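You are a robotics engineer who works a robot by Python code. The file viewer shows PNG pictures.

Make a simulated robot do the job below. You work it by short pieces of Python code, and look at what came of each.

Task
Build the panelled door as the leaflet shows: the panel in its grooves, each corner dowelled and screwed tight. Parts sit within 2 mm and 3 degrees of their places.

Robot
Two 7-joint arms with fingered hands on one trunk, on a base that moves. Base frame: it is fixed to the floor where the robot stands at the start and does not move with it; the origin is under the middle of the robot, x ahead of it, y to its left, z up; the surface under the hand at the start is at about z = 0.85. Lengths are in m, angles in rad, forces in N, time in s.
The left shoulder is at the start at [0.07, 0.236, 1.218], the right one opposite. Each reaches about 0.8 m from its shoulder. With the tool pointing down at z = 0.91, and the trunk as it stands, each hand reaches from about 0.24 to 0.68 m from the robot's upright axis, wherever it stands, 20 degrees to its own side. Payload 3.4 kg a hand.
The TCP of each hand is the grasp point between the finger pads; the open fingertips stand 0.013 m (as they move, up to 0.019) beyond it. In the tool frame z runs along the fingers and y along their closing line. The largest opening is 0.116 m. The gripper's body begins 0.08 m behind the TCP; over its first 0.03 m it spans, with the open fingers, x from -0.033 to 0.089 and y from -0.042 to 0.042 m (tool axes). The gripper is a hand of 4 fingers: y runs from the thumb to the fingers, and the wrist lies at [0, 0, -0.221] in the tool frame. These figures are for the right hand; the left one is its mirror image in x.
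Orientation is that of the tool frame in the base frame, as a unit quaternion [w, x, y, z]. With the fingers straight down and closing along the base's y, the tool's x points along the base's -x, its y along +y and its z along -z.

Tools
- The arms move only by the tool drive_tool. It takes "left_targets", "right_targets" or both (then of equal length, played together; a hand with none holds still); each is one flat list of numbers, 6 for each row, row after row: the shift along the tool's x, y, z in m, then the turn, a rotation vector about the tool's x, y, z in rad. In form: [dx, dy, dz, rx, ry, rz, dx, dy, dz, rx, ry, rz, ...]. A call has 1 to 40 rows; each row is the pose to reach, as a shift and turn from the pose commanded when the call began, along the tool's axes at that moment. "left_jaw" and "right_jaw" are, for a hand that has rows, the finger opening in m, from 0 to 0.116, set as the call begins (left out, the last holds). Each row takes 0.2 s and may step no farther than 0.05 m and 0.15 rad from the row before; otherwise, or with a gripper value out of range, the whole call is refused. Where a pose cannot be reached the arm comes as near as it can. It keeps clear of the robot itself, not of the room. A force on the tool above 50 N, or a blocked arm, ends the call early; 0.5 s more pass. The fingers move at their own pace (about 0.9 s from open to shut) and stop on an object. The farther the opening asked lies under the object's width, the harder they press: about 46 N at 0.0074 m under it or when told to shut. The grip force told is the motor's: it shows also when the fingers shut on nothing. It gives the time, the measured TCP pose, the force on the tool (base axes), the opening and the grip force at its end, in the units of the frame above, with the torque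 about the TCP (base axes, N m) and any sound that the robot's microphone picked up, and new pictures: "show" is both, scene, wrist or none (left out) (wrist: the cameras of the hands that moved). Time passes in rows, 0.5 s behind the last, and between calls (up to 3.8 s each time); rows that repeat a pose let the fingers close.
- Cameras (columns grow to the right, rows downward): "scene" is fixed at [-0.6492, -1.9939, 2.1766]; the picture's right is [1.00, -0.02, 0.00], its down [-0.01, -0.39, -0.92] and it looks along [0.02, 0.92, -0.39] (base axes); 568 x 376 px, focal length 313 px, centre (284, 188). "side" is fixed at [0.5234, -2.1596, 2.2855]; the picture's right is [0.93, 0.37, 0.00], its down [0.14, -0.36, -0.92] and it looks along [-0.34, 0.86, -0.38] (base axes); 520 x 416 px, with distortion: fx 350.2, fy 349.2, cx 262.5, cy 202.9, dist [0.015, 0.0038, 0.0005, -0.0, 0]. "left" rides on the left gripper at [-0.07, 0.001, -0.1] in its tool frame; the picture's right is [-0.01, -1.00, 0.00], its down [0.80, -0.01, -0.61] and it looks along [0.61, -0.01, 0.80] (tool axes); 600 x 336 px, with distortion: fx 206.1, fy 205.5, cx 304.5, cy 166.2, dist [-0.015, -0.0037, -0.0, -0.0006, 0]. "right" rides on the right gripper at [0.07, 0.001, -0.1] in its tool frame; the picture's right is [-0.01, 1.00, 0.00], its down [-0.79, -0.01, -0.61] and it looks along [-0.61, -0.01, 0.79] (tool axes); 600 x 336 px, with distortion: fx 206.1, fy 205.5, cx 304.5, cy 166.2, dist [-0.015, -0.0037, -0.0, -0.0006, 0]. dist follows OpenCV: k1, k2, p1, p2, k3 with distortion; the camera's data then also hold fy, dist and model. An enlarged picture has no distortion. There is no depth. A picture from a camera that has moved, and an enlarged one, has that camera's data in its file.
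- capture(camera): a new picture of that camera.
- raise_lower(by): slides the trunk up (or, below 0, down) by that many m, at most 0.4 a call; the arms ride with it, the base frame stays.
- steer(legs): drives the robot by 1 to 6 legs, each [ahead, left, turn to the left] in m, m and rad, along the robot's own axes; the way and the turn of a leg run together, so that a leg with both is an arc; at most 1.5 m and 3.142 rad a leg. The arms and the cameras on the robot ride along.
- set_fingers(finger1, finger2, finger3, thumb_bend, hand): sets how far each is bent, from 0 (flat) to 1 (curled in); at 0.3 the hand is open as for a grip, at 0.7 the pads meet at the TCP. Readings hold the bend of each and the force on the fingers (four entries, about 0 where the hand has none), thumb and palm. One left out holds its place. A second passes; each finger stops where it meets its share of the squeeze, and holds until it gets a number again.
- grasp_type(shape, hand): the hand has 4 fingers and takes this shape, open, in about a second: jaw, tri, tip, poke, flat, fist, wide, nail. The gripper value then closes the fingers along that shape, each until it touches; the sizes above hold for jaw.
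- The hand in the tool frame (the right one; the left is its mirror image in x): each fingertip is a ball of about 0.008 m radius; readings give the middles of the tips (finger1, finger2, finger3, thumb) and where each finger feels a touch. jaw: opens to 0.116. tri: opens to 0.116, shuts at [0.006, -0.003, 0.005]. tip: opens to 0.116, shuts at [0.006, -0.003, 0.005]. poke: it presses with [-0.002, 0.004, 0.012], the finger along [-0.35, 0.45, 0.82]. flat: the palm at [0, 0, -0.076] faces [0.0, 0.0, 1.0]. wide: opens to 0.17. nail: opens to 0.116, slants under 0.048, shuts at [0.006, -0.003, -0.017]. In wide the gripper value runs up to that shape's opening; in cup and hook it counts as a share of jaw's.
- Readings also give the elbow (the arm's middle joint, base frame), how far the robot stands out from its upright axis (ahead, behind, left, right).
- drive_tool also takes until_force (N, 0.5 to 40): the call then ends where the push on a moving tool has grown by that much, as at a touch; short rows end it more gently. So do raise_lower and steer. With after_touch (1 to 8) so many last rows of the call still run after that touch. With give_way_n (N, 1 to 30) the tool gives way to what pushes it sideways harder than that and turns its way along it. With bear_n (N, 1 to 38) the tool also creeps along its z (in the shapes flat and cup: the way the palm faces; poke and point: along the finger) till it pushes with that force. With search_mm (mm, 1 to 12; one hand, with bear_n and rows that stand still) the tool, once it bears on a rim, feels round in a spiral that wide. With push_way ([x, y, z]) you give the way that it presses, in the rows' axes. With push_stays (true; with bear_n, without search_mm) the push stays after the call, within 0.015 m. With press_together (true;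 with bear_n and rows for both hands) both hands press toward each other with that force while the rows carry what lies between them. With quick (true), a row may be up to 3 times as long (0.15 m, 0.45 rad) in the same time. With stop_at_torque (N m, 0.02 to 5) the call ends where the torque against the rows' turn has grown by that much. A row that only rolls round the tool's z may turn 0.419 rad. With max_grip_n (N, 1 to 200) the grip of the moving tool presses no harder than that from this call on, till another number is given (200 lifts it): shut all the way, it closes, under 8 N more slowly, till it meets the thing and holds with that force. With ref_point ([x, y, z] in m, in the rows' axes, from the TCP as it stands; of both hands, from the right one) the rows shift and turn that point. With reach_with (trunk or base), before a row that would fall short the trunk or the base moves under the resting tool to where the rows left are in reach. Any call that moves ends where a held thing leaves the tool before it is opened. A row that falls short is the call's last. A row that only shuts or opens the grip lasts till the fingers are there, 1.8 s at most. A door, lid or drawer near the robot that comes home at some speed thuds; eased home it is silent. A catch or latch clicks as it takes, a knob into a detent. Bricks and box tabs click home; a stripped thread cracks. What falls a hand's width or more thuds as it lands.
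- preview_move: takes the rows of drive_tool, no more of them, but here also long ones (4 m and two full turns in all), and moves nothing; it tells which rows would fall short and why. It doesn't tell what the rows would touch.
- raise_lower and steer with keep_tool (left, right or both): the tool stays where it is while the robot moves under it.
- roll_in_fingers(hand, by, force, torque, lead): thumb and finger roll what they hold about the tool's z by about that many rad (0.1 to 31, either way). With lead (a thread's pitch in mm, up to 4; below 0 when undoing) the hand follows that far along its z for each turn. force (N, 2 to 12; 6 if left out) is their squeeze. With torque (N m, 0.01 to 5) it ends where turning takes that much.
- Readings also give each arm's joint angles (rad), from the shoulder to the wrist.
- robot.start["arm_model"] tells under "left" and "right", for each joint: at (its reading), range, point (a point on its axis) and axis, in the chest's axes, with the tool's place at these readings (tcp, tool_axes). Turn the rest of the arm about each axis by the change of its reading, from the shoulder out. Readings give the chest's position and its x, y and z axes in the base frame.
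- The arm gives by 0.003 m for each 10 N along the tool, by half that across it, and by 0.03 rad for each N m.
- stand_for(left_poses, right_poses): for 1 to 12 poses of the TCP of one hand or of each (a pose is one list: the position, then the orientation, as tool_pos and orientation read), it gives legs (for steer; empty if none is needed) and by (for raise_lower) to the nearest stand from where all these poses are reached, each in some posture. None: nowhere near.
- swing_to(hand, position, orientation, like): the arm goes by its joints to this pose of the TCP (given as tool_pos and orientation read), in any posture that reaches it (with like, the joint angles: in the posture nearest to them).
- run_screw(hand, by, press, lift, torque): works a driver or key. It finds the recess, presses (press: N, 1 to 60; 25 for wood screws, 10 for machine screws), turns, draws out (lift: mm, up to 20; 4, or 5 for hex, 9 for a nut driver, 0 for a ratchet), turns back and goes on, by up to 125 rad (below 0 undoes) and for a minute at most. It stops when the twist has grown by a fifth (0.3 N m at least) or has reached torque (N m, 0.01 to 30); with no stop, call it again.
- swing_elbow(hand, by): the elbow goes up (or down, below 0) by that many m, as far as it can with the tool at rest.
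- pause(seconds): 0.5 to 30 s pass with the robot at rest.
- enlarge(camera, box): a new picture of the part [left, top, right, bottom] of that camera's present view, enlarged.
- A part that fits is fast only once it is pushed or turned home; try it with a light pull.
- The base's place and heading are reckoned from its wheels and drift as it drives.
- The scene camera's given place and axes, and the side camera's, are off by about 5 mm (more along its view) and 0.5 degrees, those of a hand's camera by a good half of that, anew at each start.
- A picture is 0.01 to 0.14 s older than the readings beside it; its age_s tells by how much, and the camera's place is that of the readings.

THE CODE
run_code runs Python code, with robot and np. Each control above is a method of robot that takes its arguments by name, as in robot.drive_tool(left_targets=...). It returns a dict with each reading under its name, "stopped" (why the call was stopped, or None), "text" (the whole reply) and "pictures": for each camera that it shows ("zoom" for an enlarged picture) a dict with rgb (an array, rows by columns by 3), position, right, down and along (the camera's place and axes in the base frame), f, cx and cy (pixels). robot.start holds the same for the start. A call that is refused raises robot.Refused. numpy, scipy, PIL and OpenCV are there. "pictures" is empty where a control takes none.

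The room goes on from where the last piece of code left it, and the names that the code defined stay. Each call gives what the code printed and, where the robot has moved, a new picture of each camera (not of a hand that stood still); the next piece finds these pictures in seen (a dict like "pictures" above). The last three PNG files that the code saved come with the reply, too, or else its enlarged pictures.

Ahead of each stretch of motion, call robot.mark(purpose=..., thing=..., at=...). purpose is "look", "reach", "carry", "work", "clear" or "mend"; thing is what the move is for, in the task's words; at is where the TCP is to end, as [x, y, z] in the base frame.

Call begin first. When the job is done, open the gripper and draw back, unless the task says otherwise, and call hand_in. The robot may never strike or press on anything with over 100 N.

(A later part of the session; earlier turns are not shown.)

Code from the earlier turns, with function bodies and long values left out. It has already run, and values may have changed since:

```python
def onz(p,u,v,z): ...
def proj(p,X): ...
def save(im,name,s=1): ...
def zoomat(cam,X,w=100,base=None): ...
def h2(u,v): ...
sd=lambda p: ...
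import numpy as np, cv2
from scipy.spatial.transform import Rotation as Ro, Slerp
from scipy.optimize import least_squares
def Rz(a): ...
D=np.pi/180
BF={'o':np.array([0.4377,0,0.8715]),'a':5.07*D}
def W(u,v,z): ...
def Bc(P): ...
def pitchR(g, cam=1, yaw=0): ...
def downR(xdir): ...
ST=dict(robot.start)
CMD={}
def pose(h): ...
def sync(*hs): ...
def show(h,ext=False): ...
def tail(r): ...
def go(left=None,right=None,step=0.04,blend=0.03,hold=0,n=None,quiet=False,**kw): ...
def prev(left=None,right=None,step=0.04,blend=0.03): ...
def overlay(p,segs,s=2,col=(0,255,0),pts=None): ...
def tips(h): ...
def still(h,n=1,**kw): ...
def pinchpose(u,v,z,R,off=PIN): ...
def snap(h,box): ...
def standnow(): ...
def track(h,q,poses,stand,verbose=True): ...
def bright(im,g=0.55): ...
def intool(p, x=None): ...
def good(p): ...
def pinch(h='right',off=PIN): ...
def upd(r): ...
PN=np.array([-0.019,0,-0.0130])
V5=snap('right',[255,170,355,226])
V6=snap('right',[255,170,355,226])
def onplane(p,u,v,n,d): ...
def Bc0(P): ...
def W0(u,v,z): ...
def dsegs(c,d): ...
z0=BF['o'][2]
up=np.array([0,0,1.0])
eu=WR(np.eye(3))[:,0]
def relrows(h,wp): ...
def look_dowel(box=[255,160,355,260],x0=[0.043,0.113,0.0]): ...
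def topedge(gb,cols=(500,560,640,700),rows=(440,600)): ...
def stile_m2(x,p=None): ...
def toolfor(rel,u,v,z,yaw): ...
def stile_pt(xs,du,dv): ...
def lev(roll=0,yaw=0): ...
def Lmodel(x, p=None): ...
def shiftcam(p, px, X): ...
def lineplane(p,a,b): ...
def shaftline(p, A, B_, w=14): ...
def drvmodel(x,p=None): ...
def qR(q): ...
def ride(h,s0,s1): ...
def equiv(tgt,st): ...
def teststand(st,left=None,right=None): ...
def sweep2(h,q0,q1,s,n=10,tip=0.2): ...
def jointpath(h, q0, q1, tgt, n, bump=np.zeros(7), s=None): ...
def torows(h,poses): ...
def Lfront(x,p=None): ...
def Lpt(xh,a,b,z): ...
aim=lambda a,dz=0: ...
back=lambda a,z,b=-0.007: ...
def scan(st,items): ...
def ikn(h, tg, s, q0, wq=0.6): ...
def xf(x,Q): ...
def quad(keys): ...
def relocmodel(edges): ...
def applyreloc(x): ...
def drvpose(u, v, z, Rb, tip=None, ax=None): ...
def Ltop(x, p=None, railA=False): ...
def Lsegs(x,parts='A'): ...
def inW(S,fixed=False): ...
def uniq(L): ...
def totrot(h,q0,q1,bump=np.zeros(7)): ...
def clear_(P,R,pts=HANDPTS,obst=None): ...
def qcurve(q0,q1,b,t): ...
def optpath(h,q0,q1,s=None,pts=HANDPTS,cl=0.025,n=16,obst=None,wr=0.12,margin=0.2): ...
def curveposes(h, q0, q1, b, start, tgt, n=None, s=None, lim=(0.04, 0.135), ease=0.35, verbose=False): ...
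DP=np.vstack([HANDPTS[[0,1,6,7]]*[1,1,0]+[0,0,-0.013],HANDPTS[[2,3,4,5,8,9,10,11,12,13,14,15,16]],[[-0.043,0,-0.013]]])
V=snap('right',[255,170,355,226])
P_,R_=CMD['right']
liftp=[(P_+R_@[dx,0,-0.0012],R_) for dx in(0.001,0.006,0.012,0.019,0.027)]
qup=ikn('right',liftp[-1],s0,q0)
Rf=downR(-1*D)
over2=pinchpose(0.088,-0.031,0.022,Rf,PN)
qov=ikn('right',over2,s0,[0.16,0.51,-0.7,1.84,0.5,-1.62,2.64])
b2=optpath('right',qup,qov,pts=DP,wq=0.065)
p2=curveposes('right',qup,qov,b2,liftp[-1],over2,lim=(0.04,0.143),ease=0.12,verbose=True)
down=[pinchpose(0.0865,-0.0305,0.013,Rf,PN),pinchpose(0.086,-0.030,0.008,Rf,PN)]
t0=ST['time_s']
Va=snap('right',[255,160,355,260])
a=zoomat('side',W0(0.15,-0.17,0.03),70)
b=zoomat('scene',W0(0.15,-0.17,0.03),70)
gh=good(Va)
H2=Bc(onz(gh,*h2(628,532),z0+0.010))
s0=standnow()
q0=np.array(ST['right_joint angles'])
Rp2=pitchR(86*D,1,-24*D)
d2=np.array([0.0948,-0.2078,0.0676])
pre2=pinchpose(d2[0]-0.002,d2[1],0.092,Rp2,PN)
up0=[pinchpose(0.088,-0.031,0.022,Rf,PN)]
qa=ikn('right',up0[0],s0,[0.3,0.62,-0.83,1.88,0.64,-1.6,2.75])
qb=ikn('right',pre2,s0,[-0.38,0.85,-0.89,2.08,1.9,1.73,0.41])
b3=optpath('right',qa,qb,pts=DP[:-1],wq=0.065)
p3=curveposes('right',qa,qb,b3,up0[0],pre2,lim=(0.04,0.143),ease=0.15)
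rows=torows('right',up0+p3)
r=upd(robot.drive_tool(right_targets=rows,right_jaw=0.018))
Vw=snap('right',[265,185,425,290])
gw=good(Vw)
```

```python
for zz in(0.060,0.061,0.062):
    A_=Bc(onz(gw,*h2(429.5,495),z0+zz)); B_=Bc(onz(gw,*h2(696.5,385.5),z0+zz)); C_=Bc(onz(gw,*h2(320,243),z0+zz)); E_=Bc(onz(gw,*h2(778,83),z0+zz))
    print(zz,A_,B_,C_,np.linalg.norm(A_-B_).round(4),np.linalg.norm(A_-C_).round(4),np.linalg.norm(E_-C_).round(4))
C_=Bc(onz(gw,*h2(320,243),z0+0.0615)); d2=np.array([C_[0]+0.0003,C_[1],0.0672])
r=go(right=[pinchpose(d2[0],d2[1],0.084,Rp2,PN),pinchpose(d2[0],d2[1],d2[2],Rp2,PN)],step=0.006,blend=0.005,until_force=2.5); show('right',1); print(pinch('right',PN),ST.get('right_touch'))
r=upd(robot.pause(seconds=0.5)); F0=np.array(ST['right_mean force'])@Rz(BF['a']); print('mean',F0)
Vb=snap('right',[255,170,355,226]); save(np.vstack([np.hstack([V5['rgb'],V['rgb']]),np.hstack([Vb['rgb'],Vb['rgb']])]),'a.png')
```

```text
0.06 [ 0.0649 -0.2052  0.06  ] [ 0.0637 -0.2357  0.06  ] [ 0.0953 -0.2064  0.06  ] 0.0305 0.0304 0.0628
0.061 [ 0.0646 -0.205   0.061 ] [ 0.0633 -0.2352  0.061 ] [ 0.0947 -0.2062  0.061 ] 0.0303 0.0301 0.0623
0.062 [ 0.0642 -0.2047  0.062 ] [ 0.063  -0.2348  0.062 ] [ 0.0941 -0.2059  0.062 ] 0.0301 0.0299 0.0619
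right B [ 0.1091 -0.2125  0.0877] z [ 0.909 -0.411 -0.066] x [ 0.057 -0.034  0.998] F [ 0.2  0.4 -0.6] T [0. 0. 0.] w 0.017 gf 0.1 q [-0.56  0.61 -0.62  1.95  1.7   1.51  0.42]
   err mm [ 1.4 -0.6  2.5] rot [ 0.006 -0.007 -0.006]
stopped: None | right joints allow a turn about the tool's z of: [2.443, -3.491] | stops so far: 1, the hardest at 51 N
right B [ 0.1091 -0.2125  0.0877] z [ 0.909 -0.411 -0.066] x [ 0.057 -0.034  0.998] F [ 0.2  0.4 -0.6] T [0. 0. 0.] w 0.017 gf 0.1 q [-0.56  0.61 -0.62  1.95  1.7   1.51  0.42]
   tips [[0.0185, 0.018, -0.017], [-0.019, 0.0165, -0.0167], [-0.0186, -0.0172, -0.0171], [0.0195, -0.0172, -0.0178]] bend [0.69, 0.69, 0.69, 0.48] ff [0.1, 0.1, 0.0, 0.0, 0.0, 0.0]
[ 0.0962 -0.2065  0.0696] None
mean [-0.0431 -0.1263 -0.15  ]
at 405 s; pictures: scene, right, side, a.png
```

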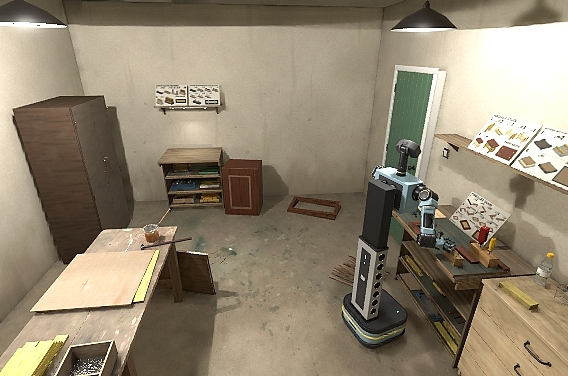

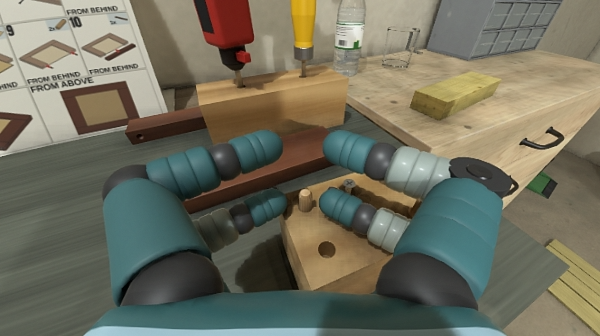

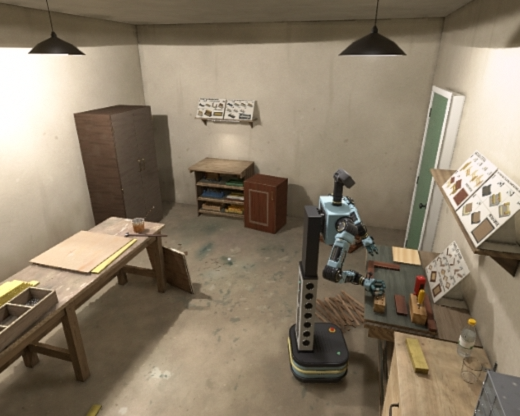

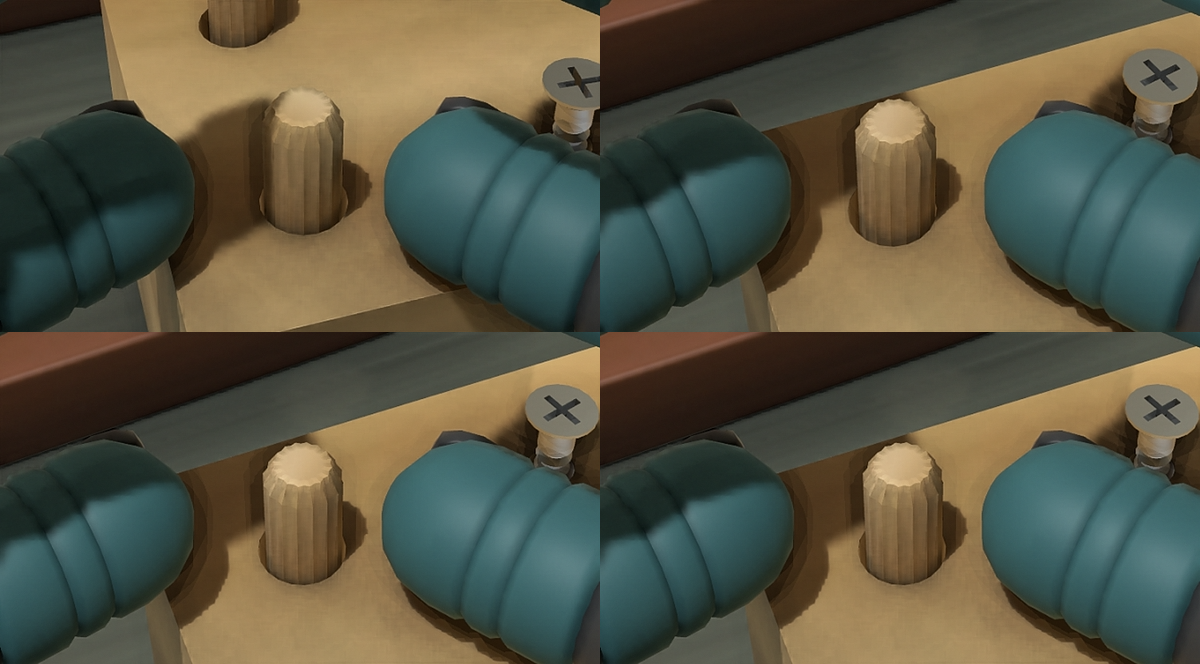

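```python
sync('right'); P_,R_=CMD['right']
r=go(right=[(P_+R_@[-0.0022,0.0011,0.0003],R_)],n=1); print(pinch('right',PN),ST['right_finger forces'])
Vb=snap('right',[255,170,355,226]); save(np.vstack([np.hstack([V5['rgb'],V6['rgb']]),np.hstack([Vb['rgb'],Vb['rgb']])]),'a.png')
```

```text
right B [ 0.1079 -0.2119  0.0848] z [ 0.909 -0.411 -0.069] x [ 0.059 -0.035  0.998] F [ 0.4 -0.5  0.7] T [-0.01  0.03  0.  ] w 0.017 gf 0.1 q [-0.56  0.6  -0.62  1.94  1.7   1.51  0.43]
   err mm [-0.7  1.2 -0.5] rot [0.001 0.003 0.   ]
stopped: None | right joints allow a turn about the tool's z of: [2.443, -3.491] | stops so far: 1, the hardest at 51 N
[ 0.0949 -0.2059  0.0667] [0.0, 0.0, 0.0, 0.0, 0.1, 0.1]
at 406 s; pictures: scene, side, a.png
```

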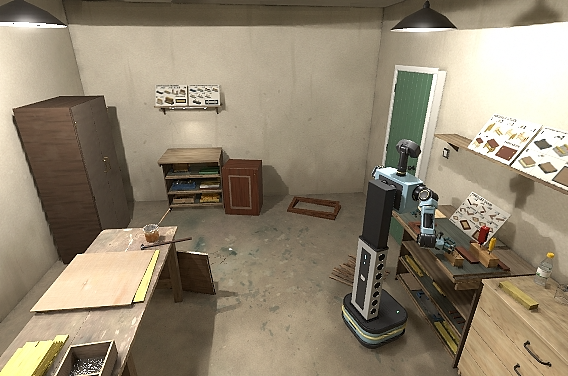

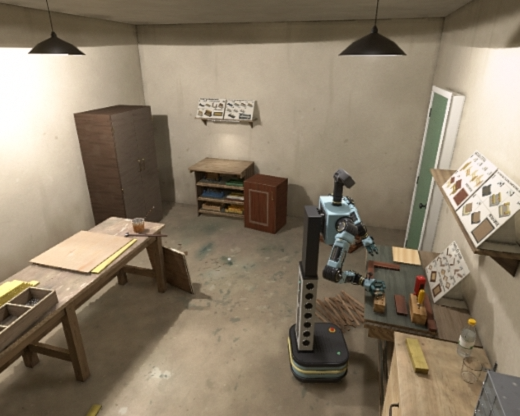

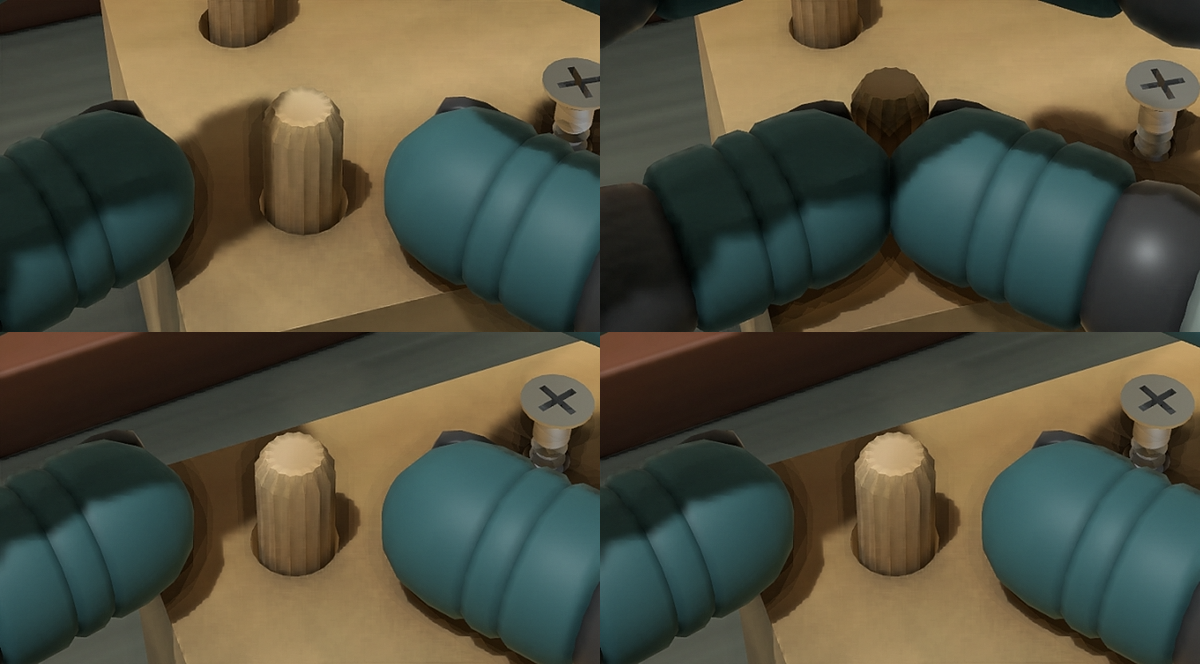

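```python
r=still('right',6,right_jaw=0.0,max_grip_n=5); print(ST.get('right_touch'))
r=upd(robot.pause(seconds=1.0)); show('right',1); print(ST.get('right_touch'),np.array(ST['right_mean force'])@Rz(BF['a']))
Vc=snap('right',[255,170,355,226]); save(np.vstack([np.hstack([bright(V5,.7),bright(V6,.7)]),np.hstack([bright(Vb,.7),bright(Vc,.7)])]),'a.png')
save(zoomat('side',W0(0.09,-0.21,0.07),24),'b.png',2)
```

```text
right B [ 0.1076 -0.2123  0.0848] z [ 0.909 -0.411 -0.069] x [ 0.059 -0.035  0.998] F [-1.   1.2  0. ] T [ 0.04 -0.    0.01] w 0.0001 gf 5.4 q [-0.56  0.6  -0.62  1.95  1.7   1.51  0.43]
   tips [[0.0189, 0.0067, -0.0183], [-0.0186, 0.0069, -0.0184], [-0.0197, -0.0069, -0.0164], [0.0184, -0.0049, -0.017]] bend [0.76, 0.76, 0.76, 0.56] ff [0.1, 4.1, 4.0, 0.1, 0.1, 0.1]
stopped: None | right joints allow a turn about the tool's z of: [2.443, -3.491] | stops so far: 1, the hardest at 51 N
[None, [-0.0212, 0.004, -0.0099], [-0.0209, -0.0031, -0.0102], None]
right B [ 0.1076 -0.2123  0.0848] z [ 0.909 -0.411 -0.069] x [ 0.059 -0.035  0.998] F [-0.8 -0.2  0.2] T [0.01 0.01 0.  ] w 0.0001 gf 5.1 q [-0.56  0.6  -0.62  1.95  1.7   1.51  0.43]
   tips [[0.0189, 0.0067, -0.0183], [-0.0186, 0.0069, -0.0184], [-0.0197, -0.0069, -0.0164], [0.0184, -0.0049, -0.017]] bend [0.76, 0.76, 0.76, 0.56] ff [0.0, 4.0, 4.0, 0.1, 0.0, 0.1]
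[None, [-0.0213, 0.0041, -0.0104], [-0.0213, -0.0031, -0.01], None] [-0.5229  0.1945  0.08  ]
at 409 s; pictures: scene, right, side, a.png, b.png
```

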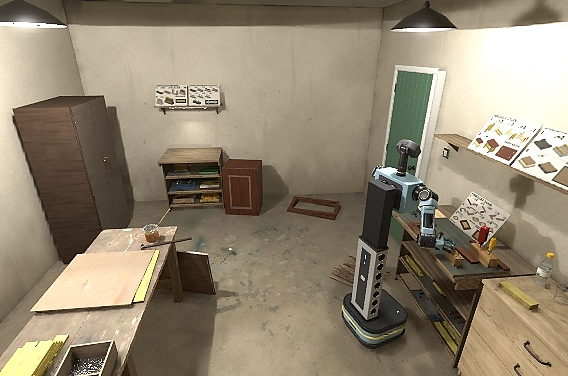

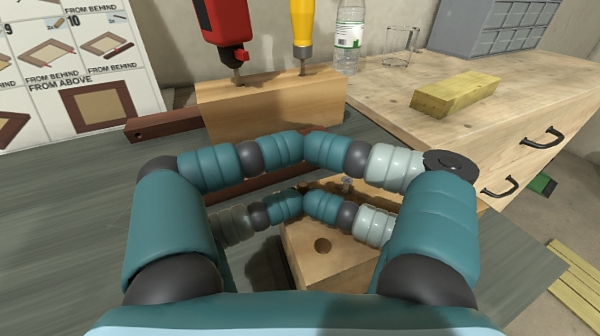

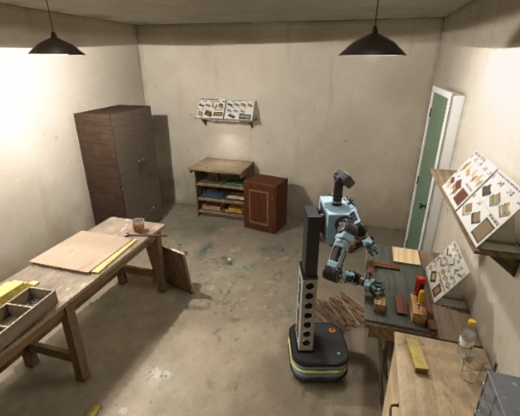

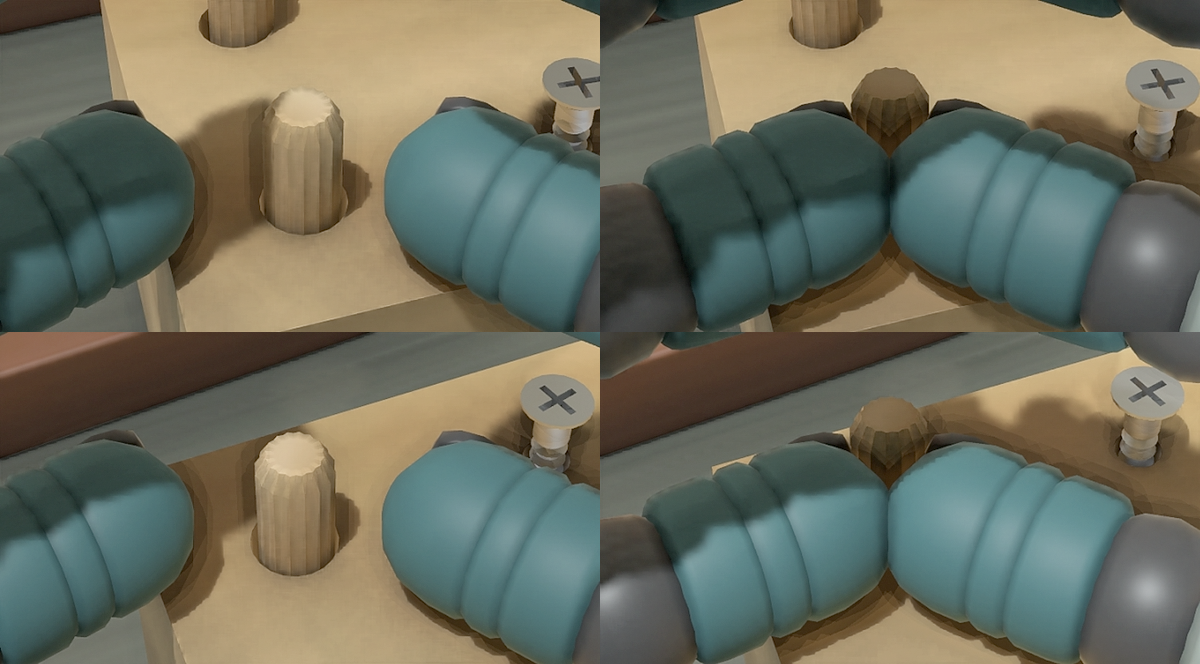

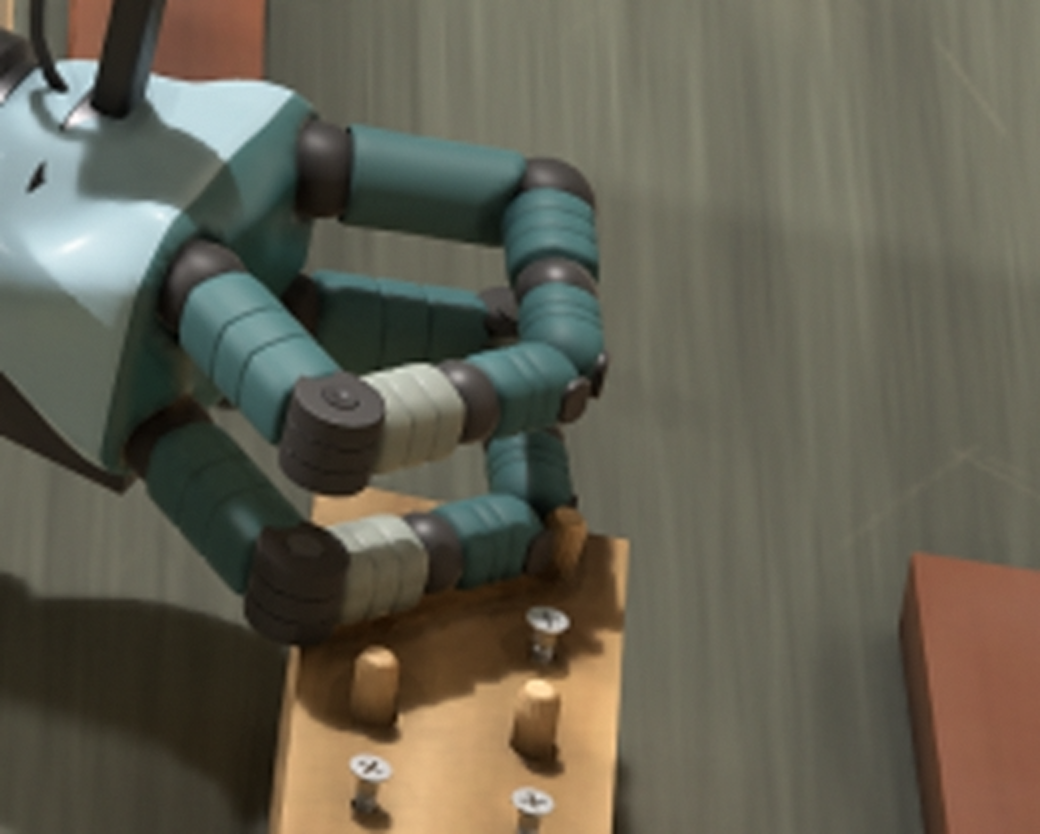

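```python
P_,R_=CMD['right']; s0=standnow(); q0=np.array(ST['right_joint angles'])
liftp=[(P_+R_@[dx,0,0],R_) for dx in(0.007,0.018,0.027)]
qup=ikn('right',liftp[-1],s0,q0)
Rf=downR(-0.5*D); over2=pinchpose(0.087,-0.0335,0.022,Rf,PN); qov=ikn('right',over2,s0,[0.16,0.51,-0.7,1.84,0.5,-1.62,2.64])
b2=optpath('right',qup,qov,pts=DP,wq=0.065); p2=curveposes('right',qup,qov,b2,liftp[-1],over2,lim=(0.04,0.143),ease=0.12); print(len(p2)); track('right',qup,p2,s0)
down=[pinchpose(0.0855,-0.0333,0.013,Rf,PN),pinchpose(0.085,-0.0332,0.0075,Rf,PN)]
r=robot.preview_move(right_targets=torows('right',liftp+p2+down)); print(r['text'][:60]); assert r['text'].startswith('every row is in reach')
robot.mark(purpose='carry',thing='second dowel to the right corner',at=list(down[-1][0]))
r=upd(robot.drive_tool(right_targets=torows('right',liftp))); CMD['right']=liftp[-1]; show('right',1); print(r['stopped'],ST.get('right_touch'))
Vl=snap('right',[255,175,355,231])
if min(ST['right_finger forces'][1:3])>2:
    r=upd(robot.drive_tool(right_targets=torows('right',p2+down))); CMD['right']=down[-1]; show('right',1); print(r['stopped'],tail(r),pinch('right',PN),ST.get('right_touch'))
Va=snap('right',[255,160,355,260]); save(bright(Va,0.6),'a.png',2); save(bright(Vl,0.7),'b.png',1)
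```

```text
right ik [-0.59  0.64 -0.6   2.05  1.72  1.52  0.36] err 0.0
right ik [ 0.18  0.53 -0.68  1.89  0.53 -1.67  2.63] err 0.0
rot 2.74 len 0.282 minclear 0.007
21
  end q [ 1.46  0.79 -2.57  1.79  2.86  0.07  1.39] worst err 36.23 min margin 0.0
right max step 0.018 0.138
every row is in reach
right fingertips at the last pose, as 
right max step 0.011 0.0
right B [ 0.11   -0.2149  0.1122] z [ 0.909 -0.411 -0.071] x [ 0.062 -0.036  0.997] F [-0.  -0.1 -0.8] T [ 0.04 -0.01 -0.06] w 0.0001 gf 5.0 q [-0.61  0.64 -0.59  2.06  1.72  1.52  0.36]
   tips [[0.0189, 0.0067, -0.0183], [-0.0186, 0.0069, -0.0184], [-0.0195, -0.007, -0.0182], [0.0184, -0.0049, -0.017]] bend [0.76, 0.76, 0.76, 0.56] ff [0.1, 3.6, 3.6, 0.0, 0.0, 0.1]
None [None, [-0.0211, 0.0037, -0.0103], [-0.0212, -0.0025, -0.0097], None]
right max step 0.018 0.138
right B [ 0.1029 -0.0343 -0.0053] z [-0.006 -0.004 -1.   ] x [ 1.    -0.004 -0.006] F [ 1.   0.6 -0.5] T [ 0.   -0.06  0.  ] w 0.0001 gf 4.7 q [-0.04  0.22 -0.37  1.87  0.19 -1.75  2.31]
   tips [[0.0189, 0.0067, -0.0183], [-0.0188, 0.0057, -0.0179], [-0.0187, -0.0063, -0.0179], [0.0184, -0.0049, -0.017]] bend [0.76, 0.76, 0.76, 0.56] ff [0.1, 0.0, 0.1, 0.0, 0.0, 0.0]
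None right joints allow a turn about the tool's z of: [1.047, -6.109] | stops so far: 1, the hardest at 51 N [ 0.084  -0.0342  0.0078] None
at 416 s; pictures: scene, right, side, a.png, b.png
```

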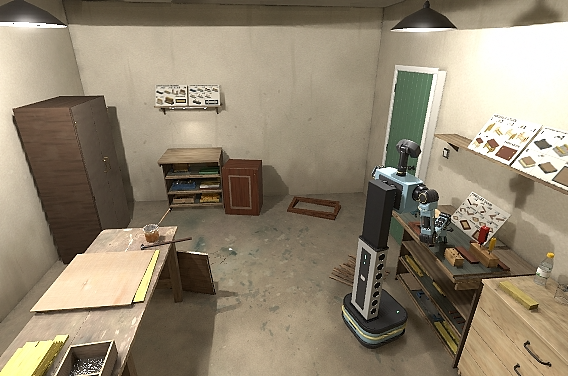

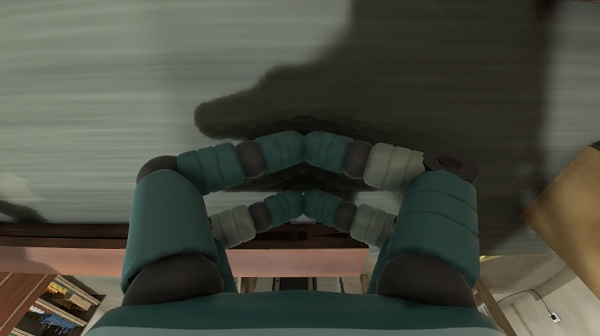

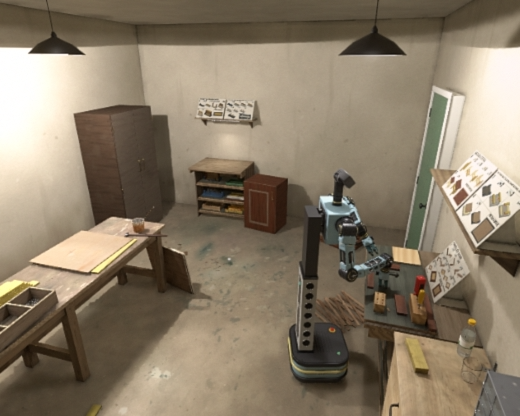

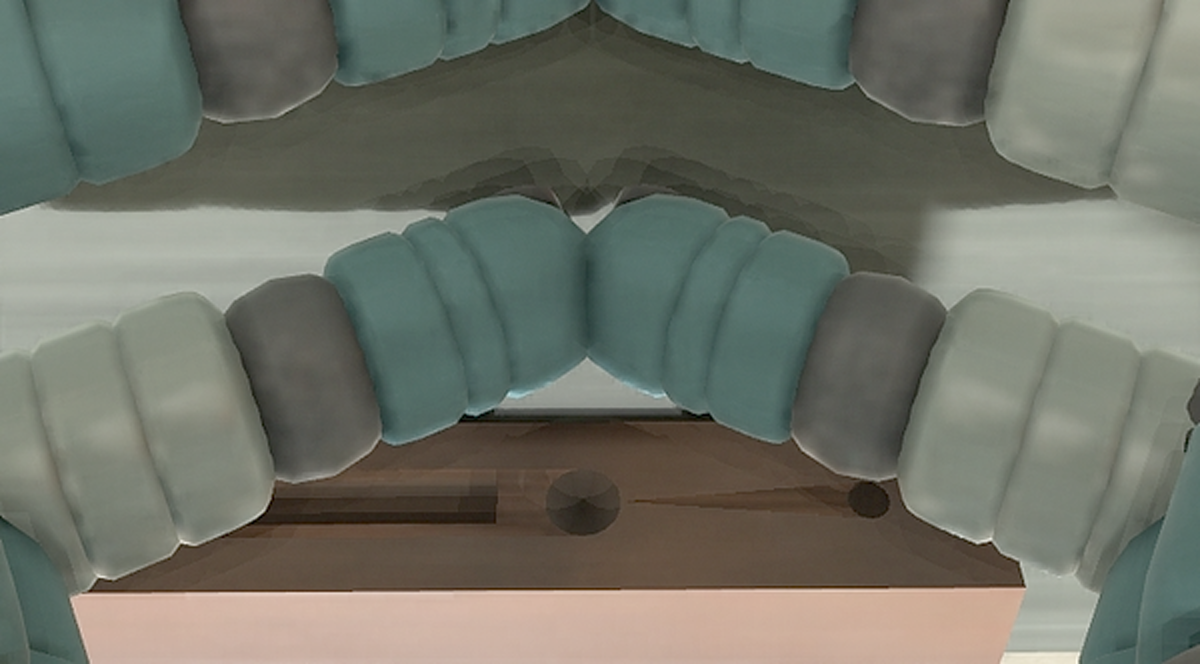

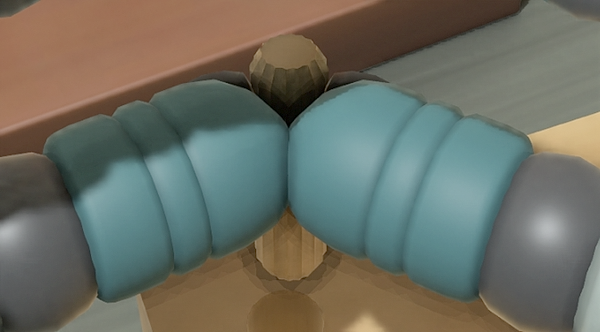

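```python
a=zoomat('side',W0(0.15,-0.12,0.03),90); b=zoomat('scene',W0(0.15,-0.12,0.03),90)
save(a,'a.png',2);save(b,'b.png',2); save(bright(snap('left',[0,0,600,336])),'c.png',2); print(r['text'][-600:])
```

```text
fingertips: [[0.0189, 0.0067, -0.0183], [-0.0188, 0.0057, -0.0179], [-0.0187, -0.0063, -0.0179], [0.0184, -0.0049, -0.017]]
right_joint angles: [-0.04, 0.22, -0.374, 1.868, 0.192, -1.747, 2.309]
right_elbow: [0.3344, -0.2417, 1.0629]
right joints allow a turn about the tool's z of: [1.047, -6.109]
trunk travel left (down, up): [-0.841, 0.099]
robot x, y, heading: [0.1395, -0.0182, 0.414]
stands out: [0.46, 0.263, 0.496, 0.348]
chest position: [0.1421, -0.0122, 1.3332]
chest axes: [[0.9168, 0.3994, -0.0018], [-0.3994, 0.9168, -0.0004], [0.0015, 0.0011, 1.0]]
stops so far: 1, the hardest at 51 N
at 416 s; pictures: a.png, b.png, c.png
```

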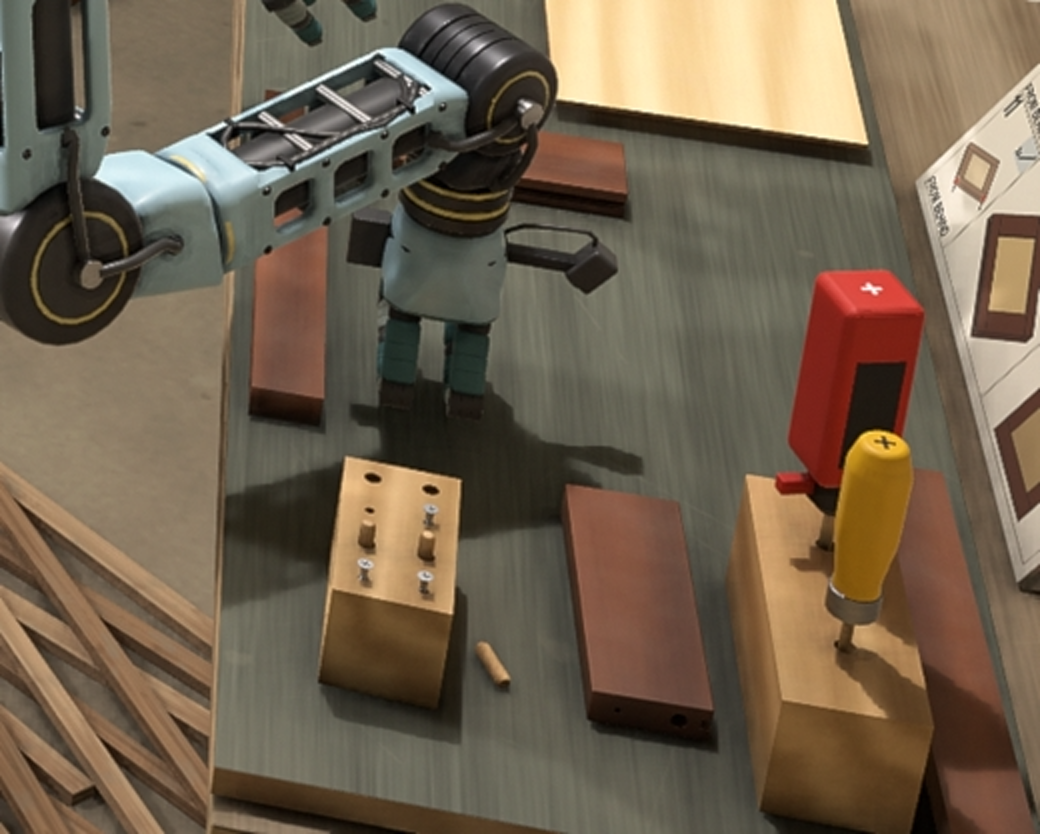

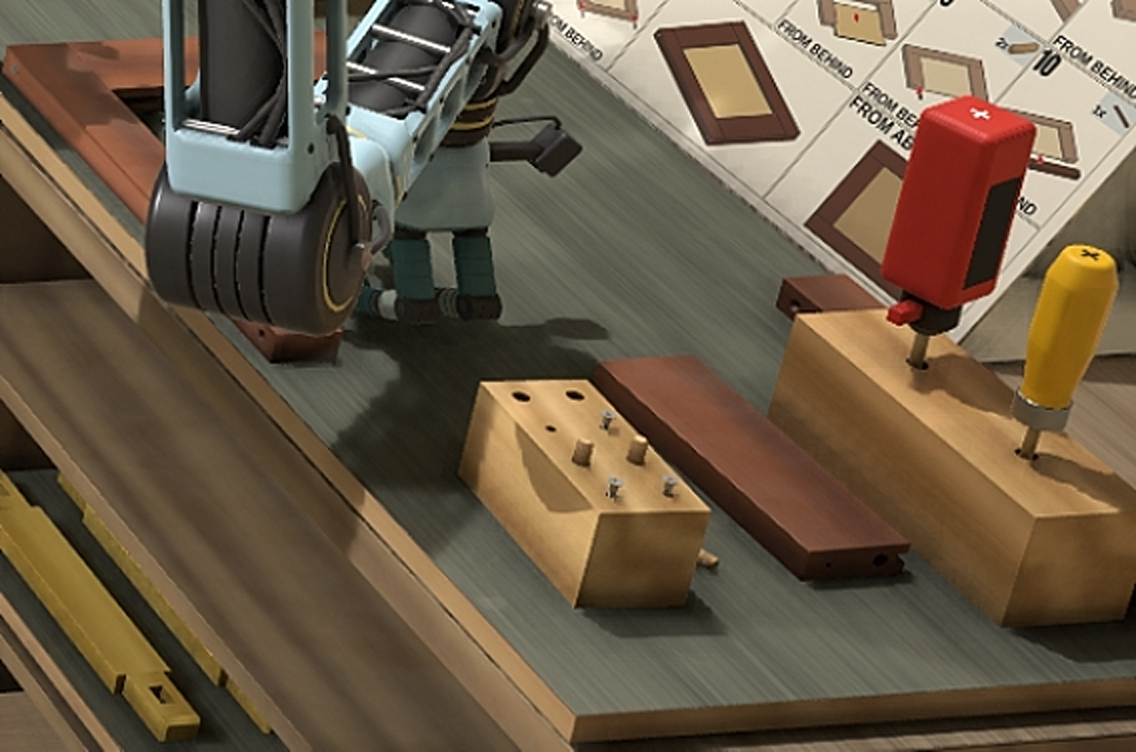

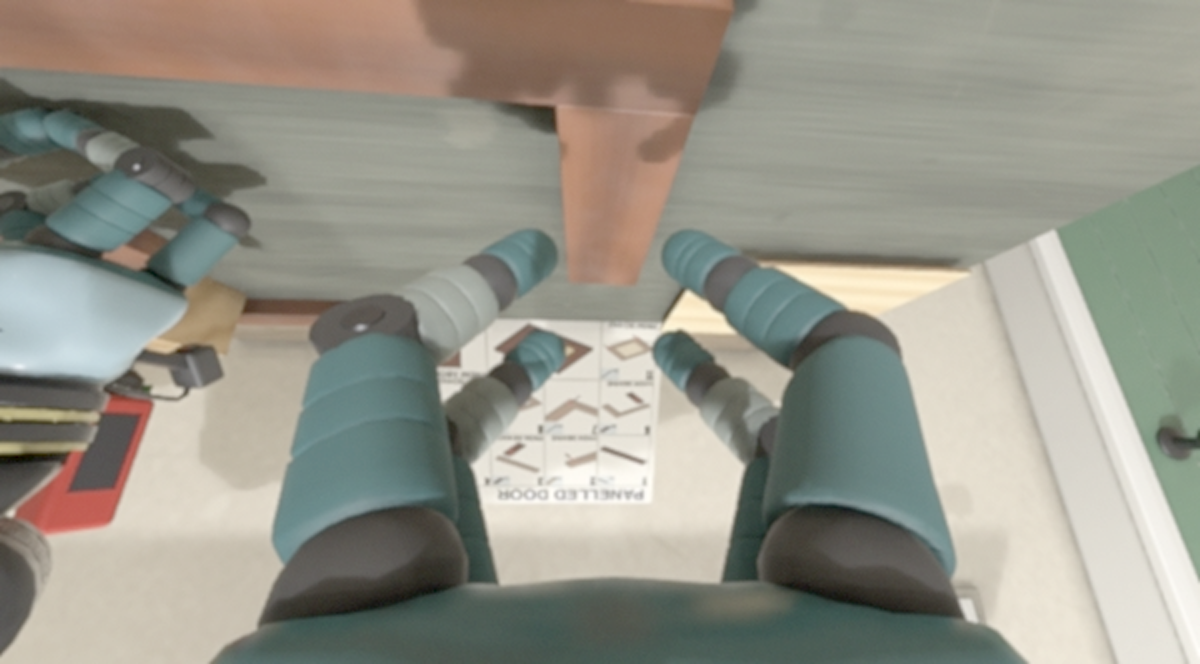

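```python
sa=sd(a)
e1=Bc0(onz(sa,*h2(482,646),z0+0.004)); e2=Bc0(onz(sa,*h2(503,684),z0+0.004)); print('fallen',e1,e2); FALLEN=(e1,e2)
for nm,px,zz in(('fr',(427,535),0.0755),('nr',(368,524),0.0755),('s fm',(430,511),0.07),('s fr',(425,576),0.07),('s nr',(365,564),0.07),('hole fl',(430,490),0.061)): print(nm,Bc0(onz(sa,*h2(*px),z0+zz)))
PB=np.array([-0.019,0,-0.0172]); d3=np.array([0.0945,-0.267]); R3=downR(40*D)
P,R=CMD['right']
wp=[(P+0.05*up+0.01*eu,R),pinchpose(0.10,-0.13,0.105,downR(20*D),PB),pinchpose(d3[0],d3[1]+0.01,0.105,R3,PB),pinchpose(d3[0],d3[1],0.093,R3,PB)]
r=prev(right=wp); assert r['text'].startswith('every row is in reach')
robot.mark(purpose='mend',thing='another dowel for the right corner',at=list(pinchpose(d3[0],d3[1],0.07,R3,PB)[0]))
r=go(right=wp,step=0.035,blend=0.025,right_jaw=0.016); show('right',1)
Vw=snap('right',[200,140,420,263]); gw=good(Vw); save(overlay(gw,[(W(*d3,0.076),W(*d3,0.0615))],2,pts=tips('right')),'a.png')
```

```text
fallen [ 0.1333 -0.2563  0.004 ] [ 0.1429 -0.2852  0.004 ]
fr [ 0.0963 -0.2671  0.0755]
nr [ 0.0667 -0.2664  0.0755]
s fm [ 0.0991 -0.2376  0.07  ]
s fr [ 0.0955 -0.2952  0.07  ]
s nr [ 0.0657 -0.2938  0.07  ]
hole fl [ 0.1009 -0.2057  0.061 ]
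every row is in reach | right fingertips at the last pose, as now bent (base frame): [[0.588, -0.23, 0.965], [0.561, -0.257, 0.966], [0.553, -0.249, 0.966], [0.58, -0.222, 0.965]]
right B [ 0.1101 -0.2532  0.0729] z [-0.003  0.001 -1.   ] x [ 0.764  0.645 -0.001] F [0.  0.4 0.4] T [ 0.03 -0.03 -0.05] w 0.016 gf 0.1 q [-0.53  0.89  0.23  2.18  0.88 -1.6   1.5 ]
   err mm [ 1.   1.6 -2.9] rot [0.001 0.002 0.003]
stopped: None | right joints allow a turn about the tool's z of: [2.094, -4.712] | stops so far: 1, the hardest at 51 N
right B [ 0.1101 -0.2532  0.0729] z [-0.003  0.001 -1.   ] x [ 0.764  0.645 -0.001] F [0.  0.4 0.4] T [ 0.03 -0.03 -0.05] w 0.016 gf 0.1 q [-0.53  0.89  0.23  2.18  0.88 -1.6   1.5 ]
   tips [[0.0196, 0.016, -0.0163], [-0.019, 0.0158, -0.0173], [-0.0192, -0.0163, -0.0174], [0.0188, -0.016, -0.0173]] bend [0.7, 0.7, 0.7, 0.48] ff [0.0, 0.1, 0.1, 0.1, 0.0, 0.0]
at 419 s; pictures: scene, right, side, a.png
```

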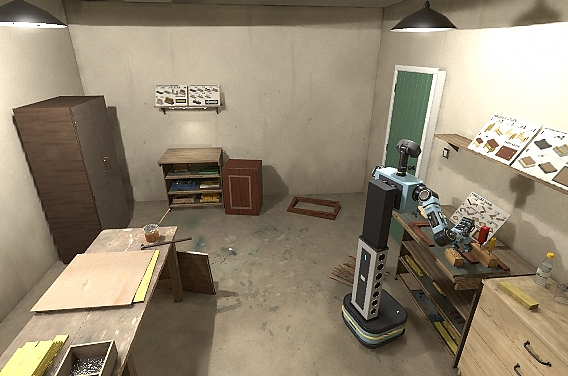

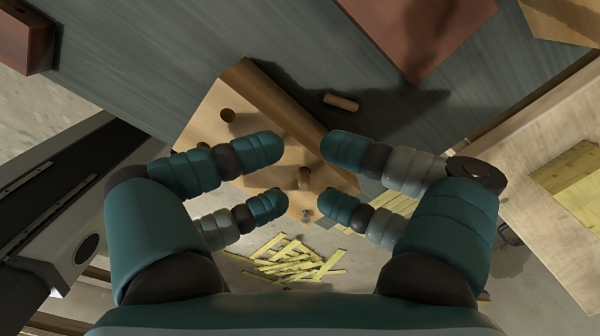

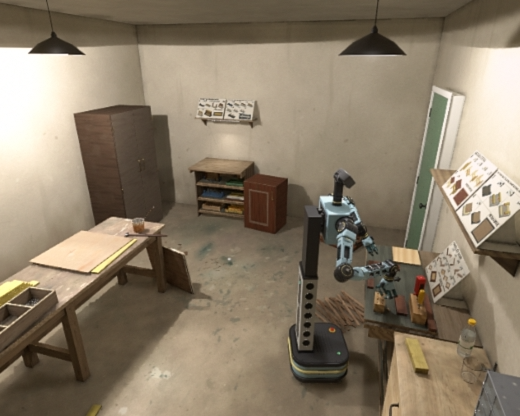

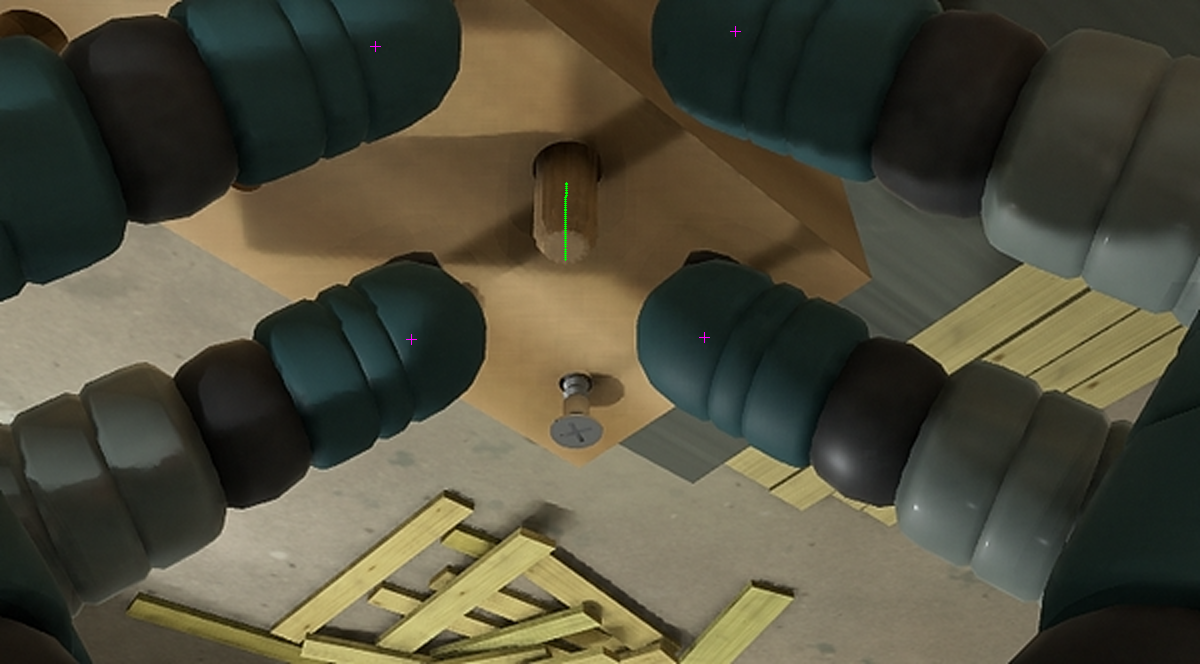

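```python
Vx=snap('right',[90,45,450,245]); gx=good(Vx); save(bright(Vx,0.7),'a.png',2); print(Vx['rgb'].shape)
Vy=snap('right',[270,155,340,194]); save(bright(Vy,0.6),'b.png',2)
```

```text
(332, 600, 3)
at 419 s; pictures: a.png, b.png
```

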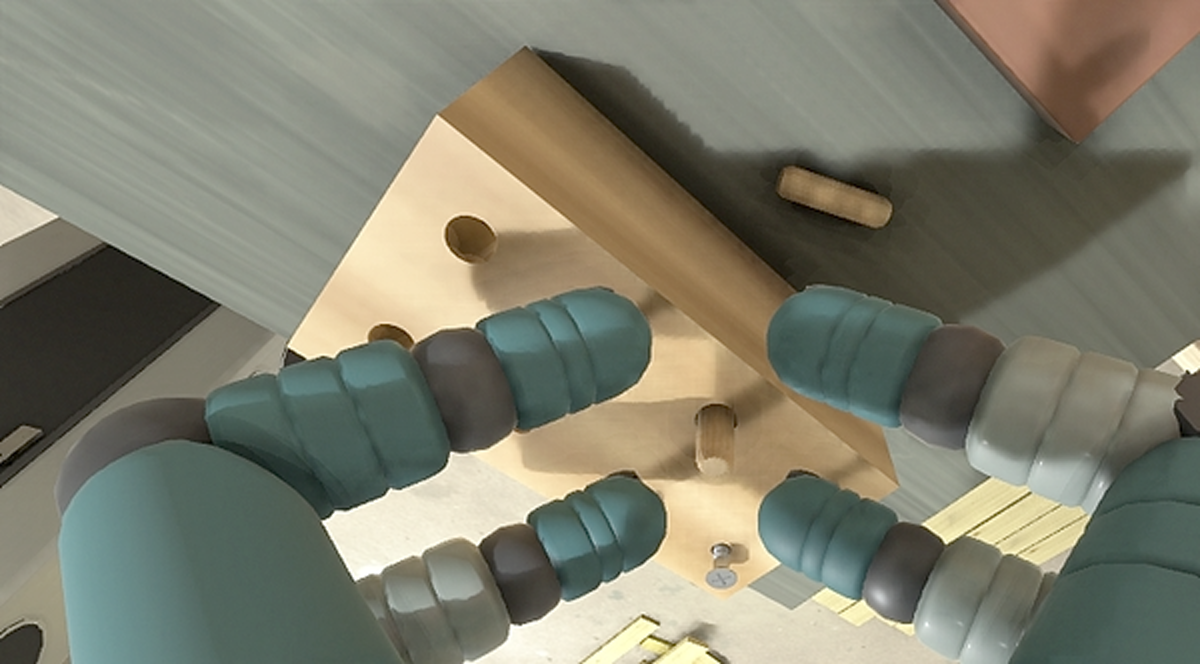

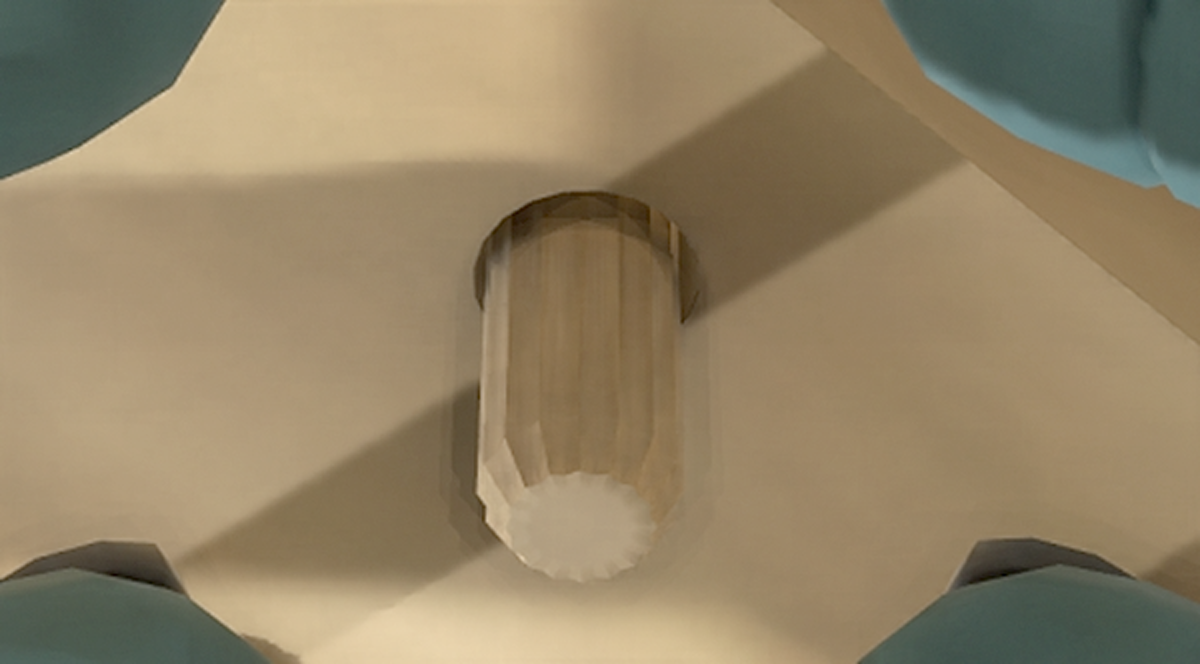

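```python
tx,tw,ty=intool(Vx),intool(Vw),intool(Vy)
# block frame: origin at the far-right dowel's hole, a along u, b along v, c up
obs=[(tx,(438.5,115),(0.015,0.075,0)),(tx,(470,239.5),(0,0.06,0)),(tw,(871,278),(0.015,-0.045,0)),(tw,(580,467),(-0.045,-0.045,0)),(tw,(574.5,384),(-0.03,-0.03,0)),(ty,(587,279),(0,0,0)),(tx,(526,46.5),(0.015,0.075,-0.061))]
def blk(x,Q): 
    Rb=Ro.from_rotvec([x[4],x[5],0]).as_matrix()@Rz(x[3])@np.diag([1,-1,-1]); return x[:3]+Rb@np.array(Q,float)
def f(x): return np.concatenate([(proj(p,blk(x,Q))-np.array(h2(*px)))/p['f']*1000 for p,px,Q in obs]+[x[4:6]*100])
r_=least_squares(f,[-0.019,0,0.012,40*D,0,0]); xb=r_.x; print(xb.round(4),r_.fun.round(1))
topz=xb[2]-0.0142
print('top',onplane(ty,*h2(582,527),np.array([0,0,1.]),topz))
print('balls',onplane(tw,*h2(561.5,335),np.array([0,0,1.]),-0.0172))
g_=good(Vx); print('fallen',Bc(onz(g_,*h2(781,181),z0+0.004)),Bc(onz(g_,*h2(889,213),z0+0.004)))
P,R=CMD['right']; print('hole in B by command',Bc(P+R@xb[:3]),'by reading',Bc(pose('right')[0]+pose('right')[1]@xb[:3]))
```

```text
[-0.0186  0.0007  0.0117  0.7616 -0.0002 -0.0023] [-1.2 -0.7  2.2  1.1  0.2  0.4 -0.9  0.7  1.1 -0.8 -1.2 -0.5 -0.2 -0.1 -0.  -0.2]
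top [-0.0193  0.0007 -0.0025]
balls [-0.0187  0.0001 -0.0172]
fallen [ 0.1315 -0.2577  0.004 ] [ 0.1435 -0.2852  0.004 ]
hole in B by command [ 0.0953 -0.2672  0.0641] by reading [ 0.0963 -0.2657  0.0612]
at 419 s; pictures: none, as the robot has not moved
```

```python
P_,R_=CMD['right']
r=go(right=[(P_+R_@[-0.0004,0.0006,0.020],R_)],step=0.006,until_force=2.5); print(ST['right_finger forces'],ST.get('right_touch'))
Vx=snap('right',[90,45,450,245]); save(bright(Vx,0.7),'a.png',2)
Vy=snap('right',[255,170,355,226]); save(overlay(intool(Vy),[(np.array([-0.0187,0.0001,-0.0225]),np.array([-0.0187,0.0001,-0.0083]))],2,pts=[np.array([-0.0187,0.0001,-0.0172])]),'b.png')
```

```text
right B [ 0.1087 -0.257   0.0554] z [-0.002 -0.001 -1.   ] x [ 0.765  0.645 -0.002] F [-1.   0.1  0.4] T [0.   0.   0.07] w 0.016 gf 0.0 q [-0.53  0.87  0.2   2.13  0.84 -1.56  1.49]
   err mm [-0.5 -1.5 -0.4] rot [-0.001  0.002  0.002]
stopped: None | right joints allow a turn about the tool's z of: [2.443, -4.712] | stops so far: 1, the hardest at 51 N
[0.1, 0.0, 0.0, 0.1, 0.0, 0.0] None
at 420 s; pictures: scene, right, side, a.png, b.png
```

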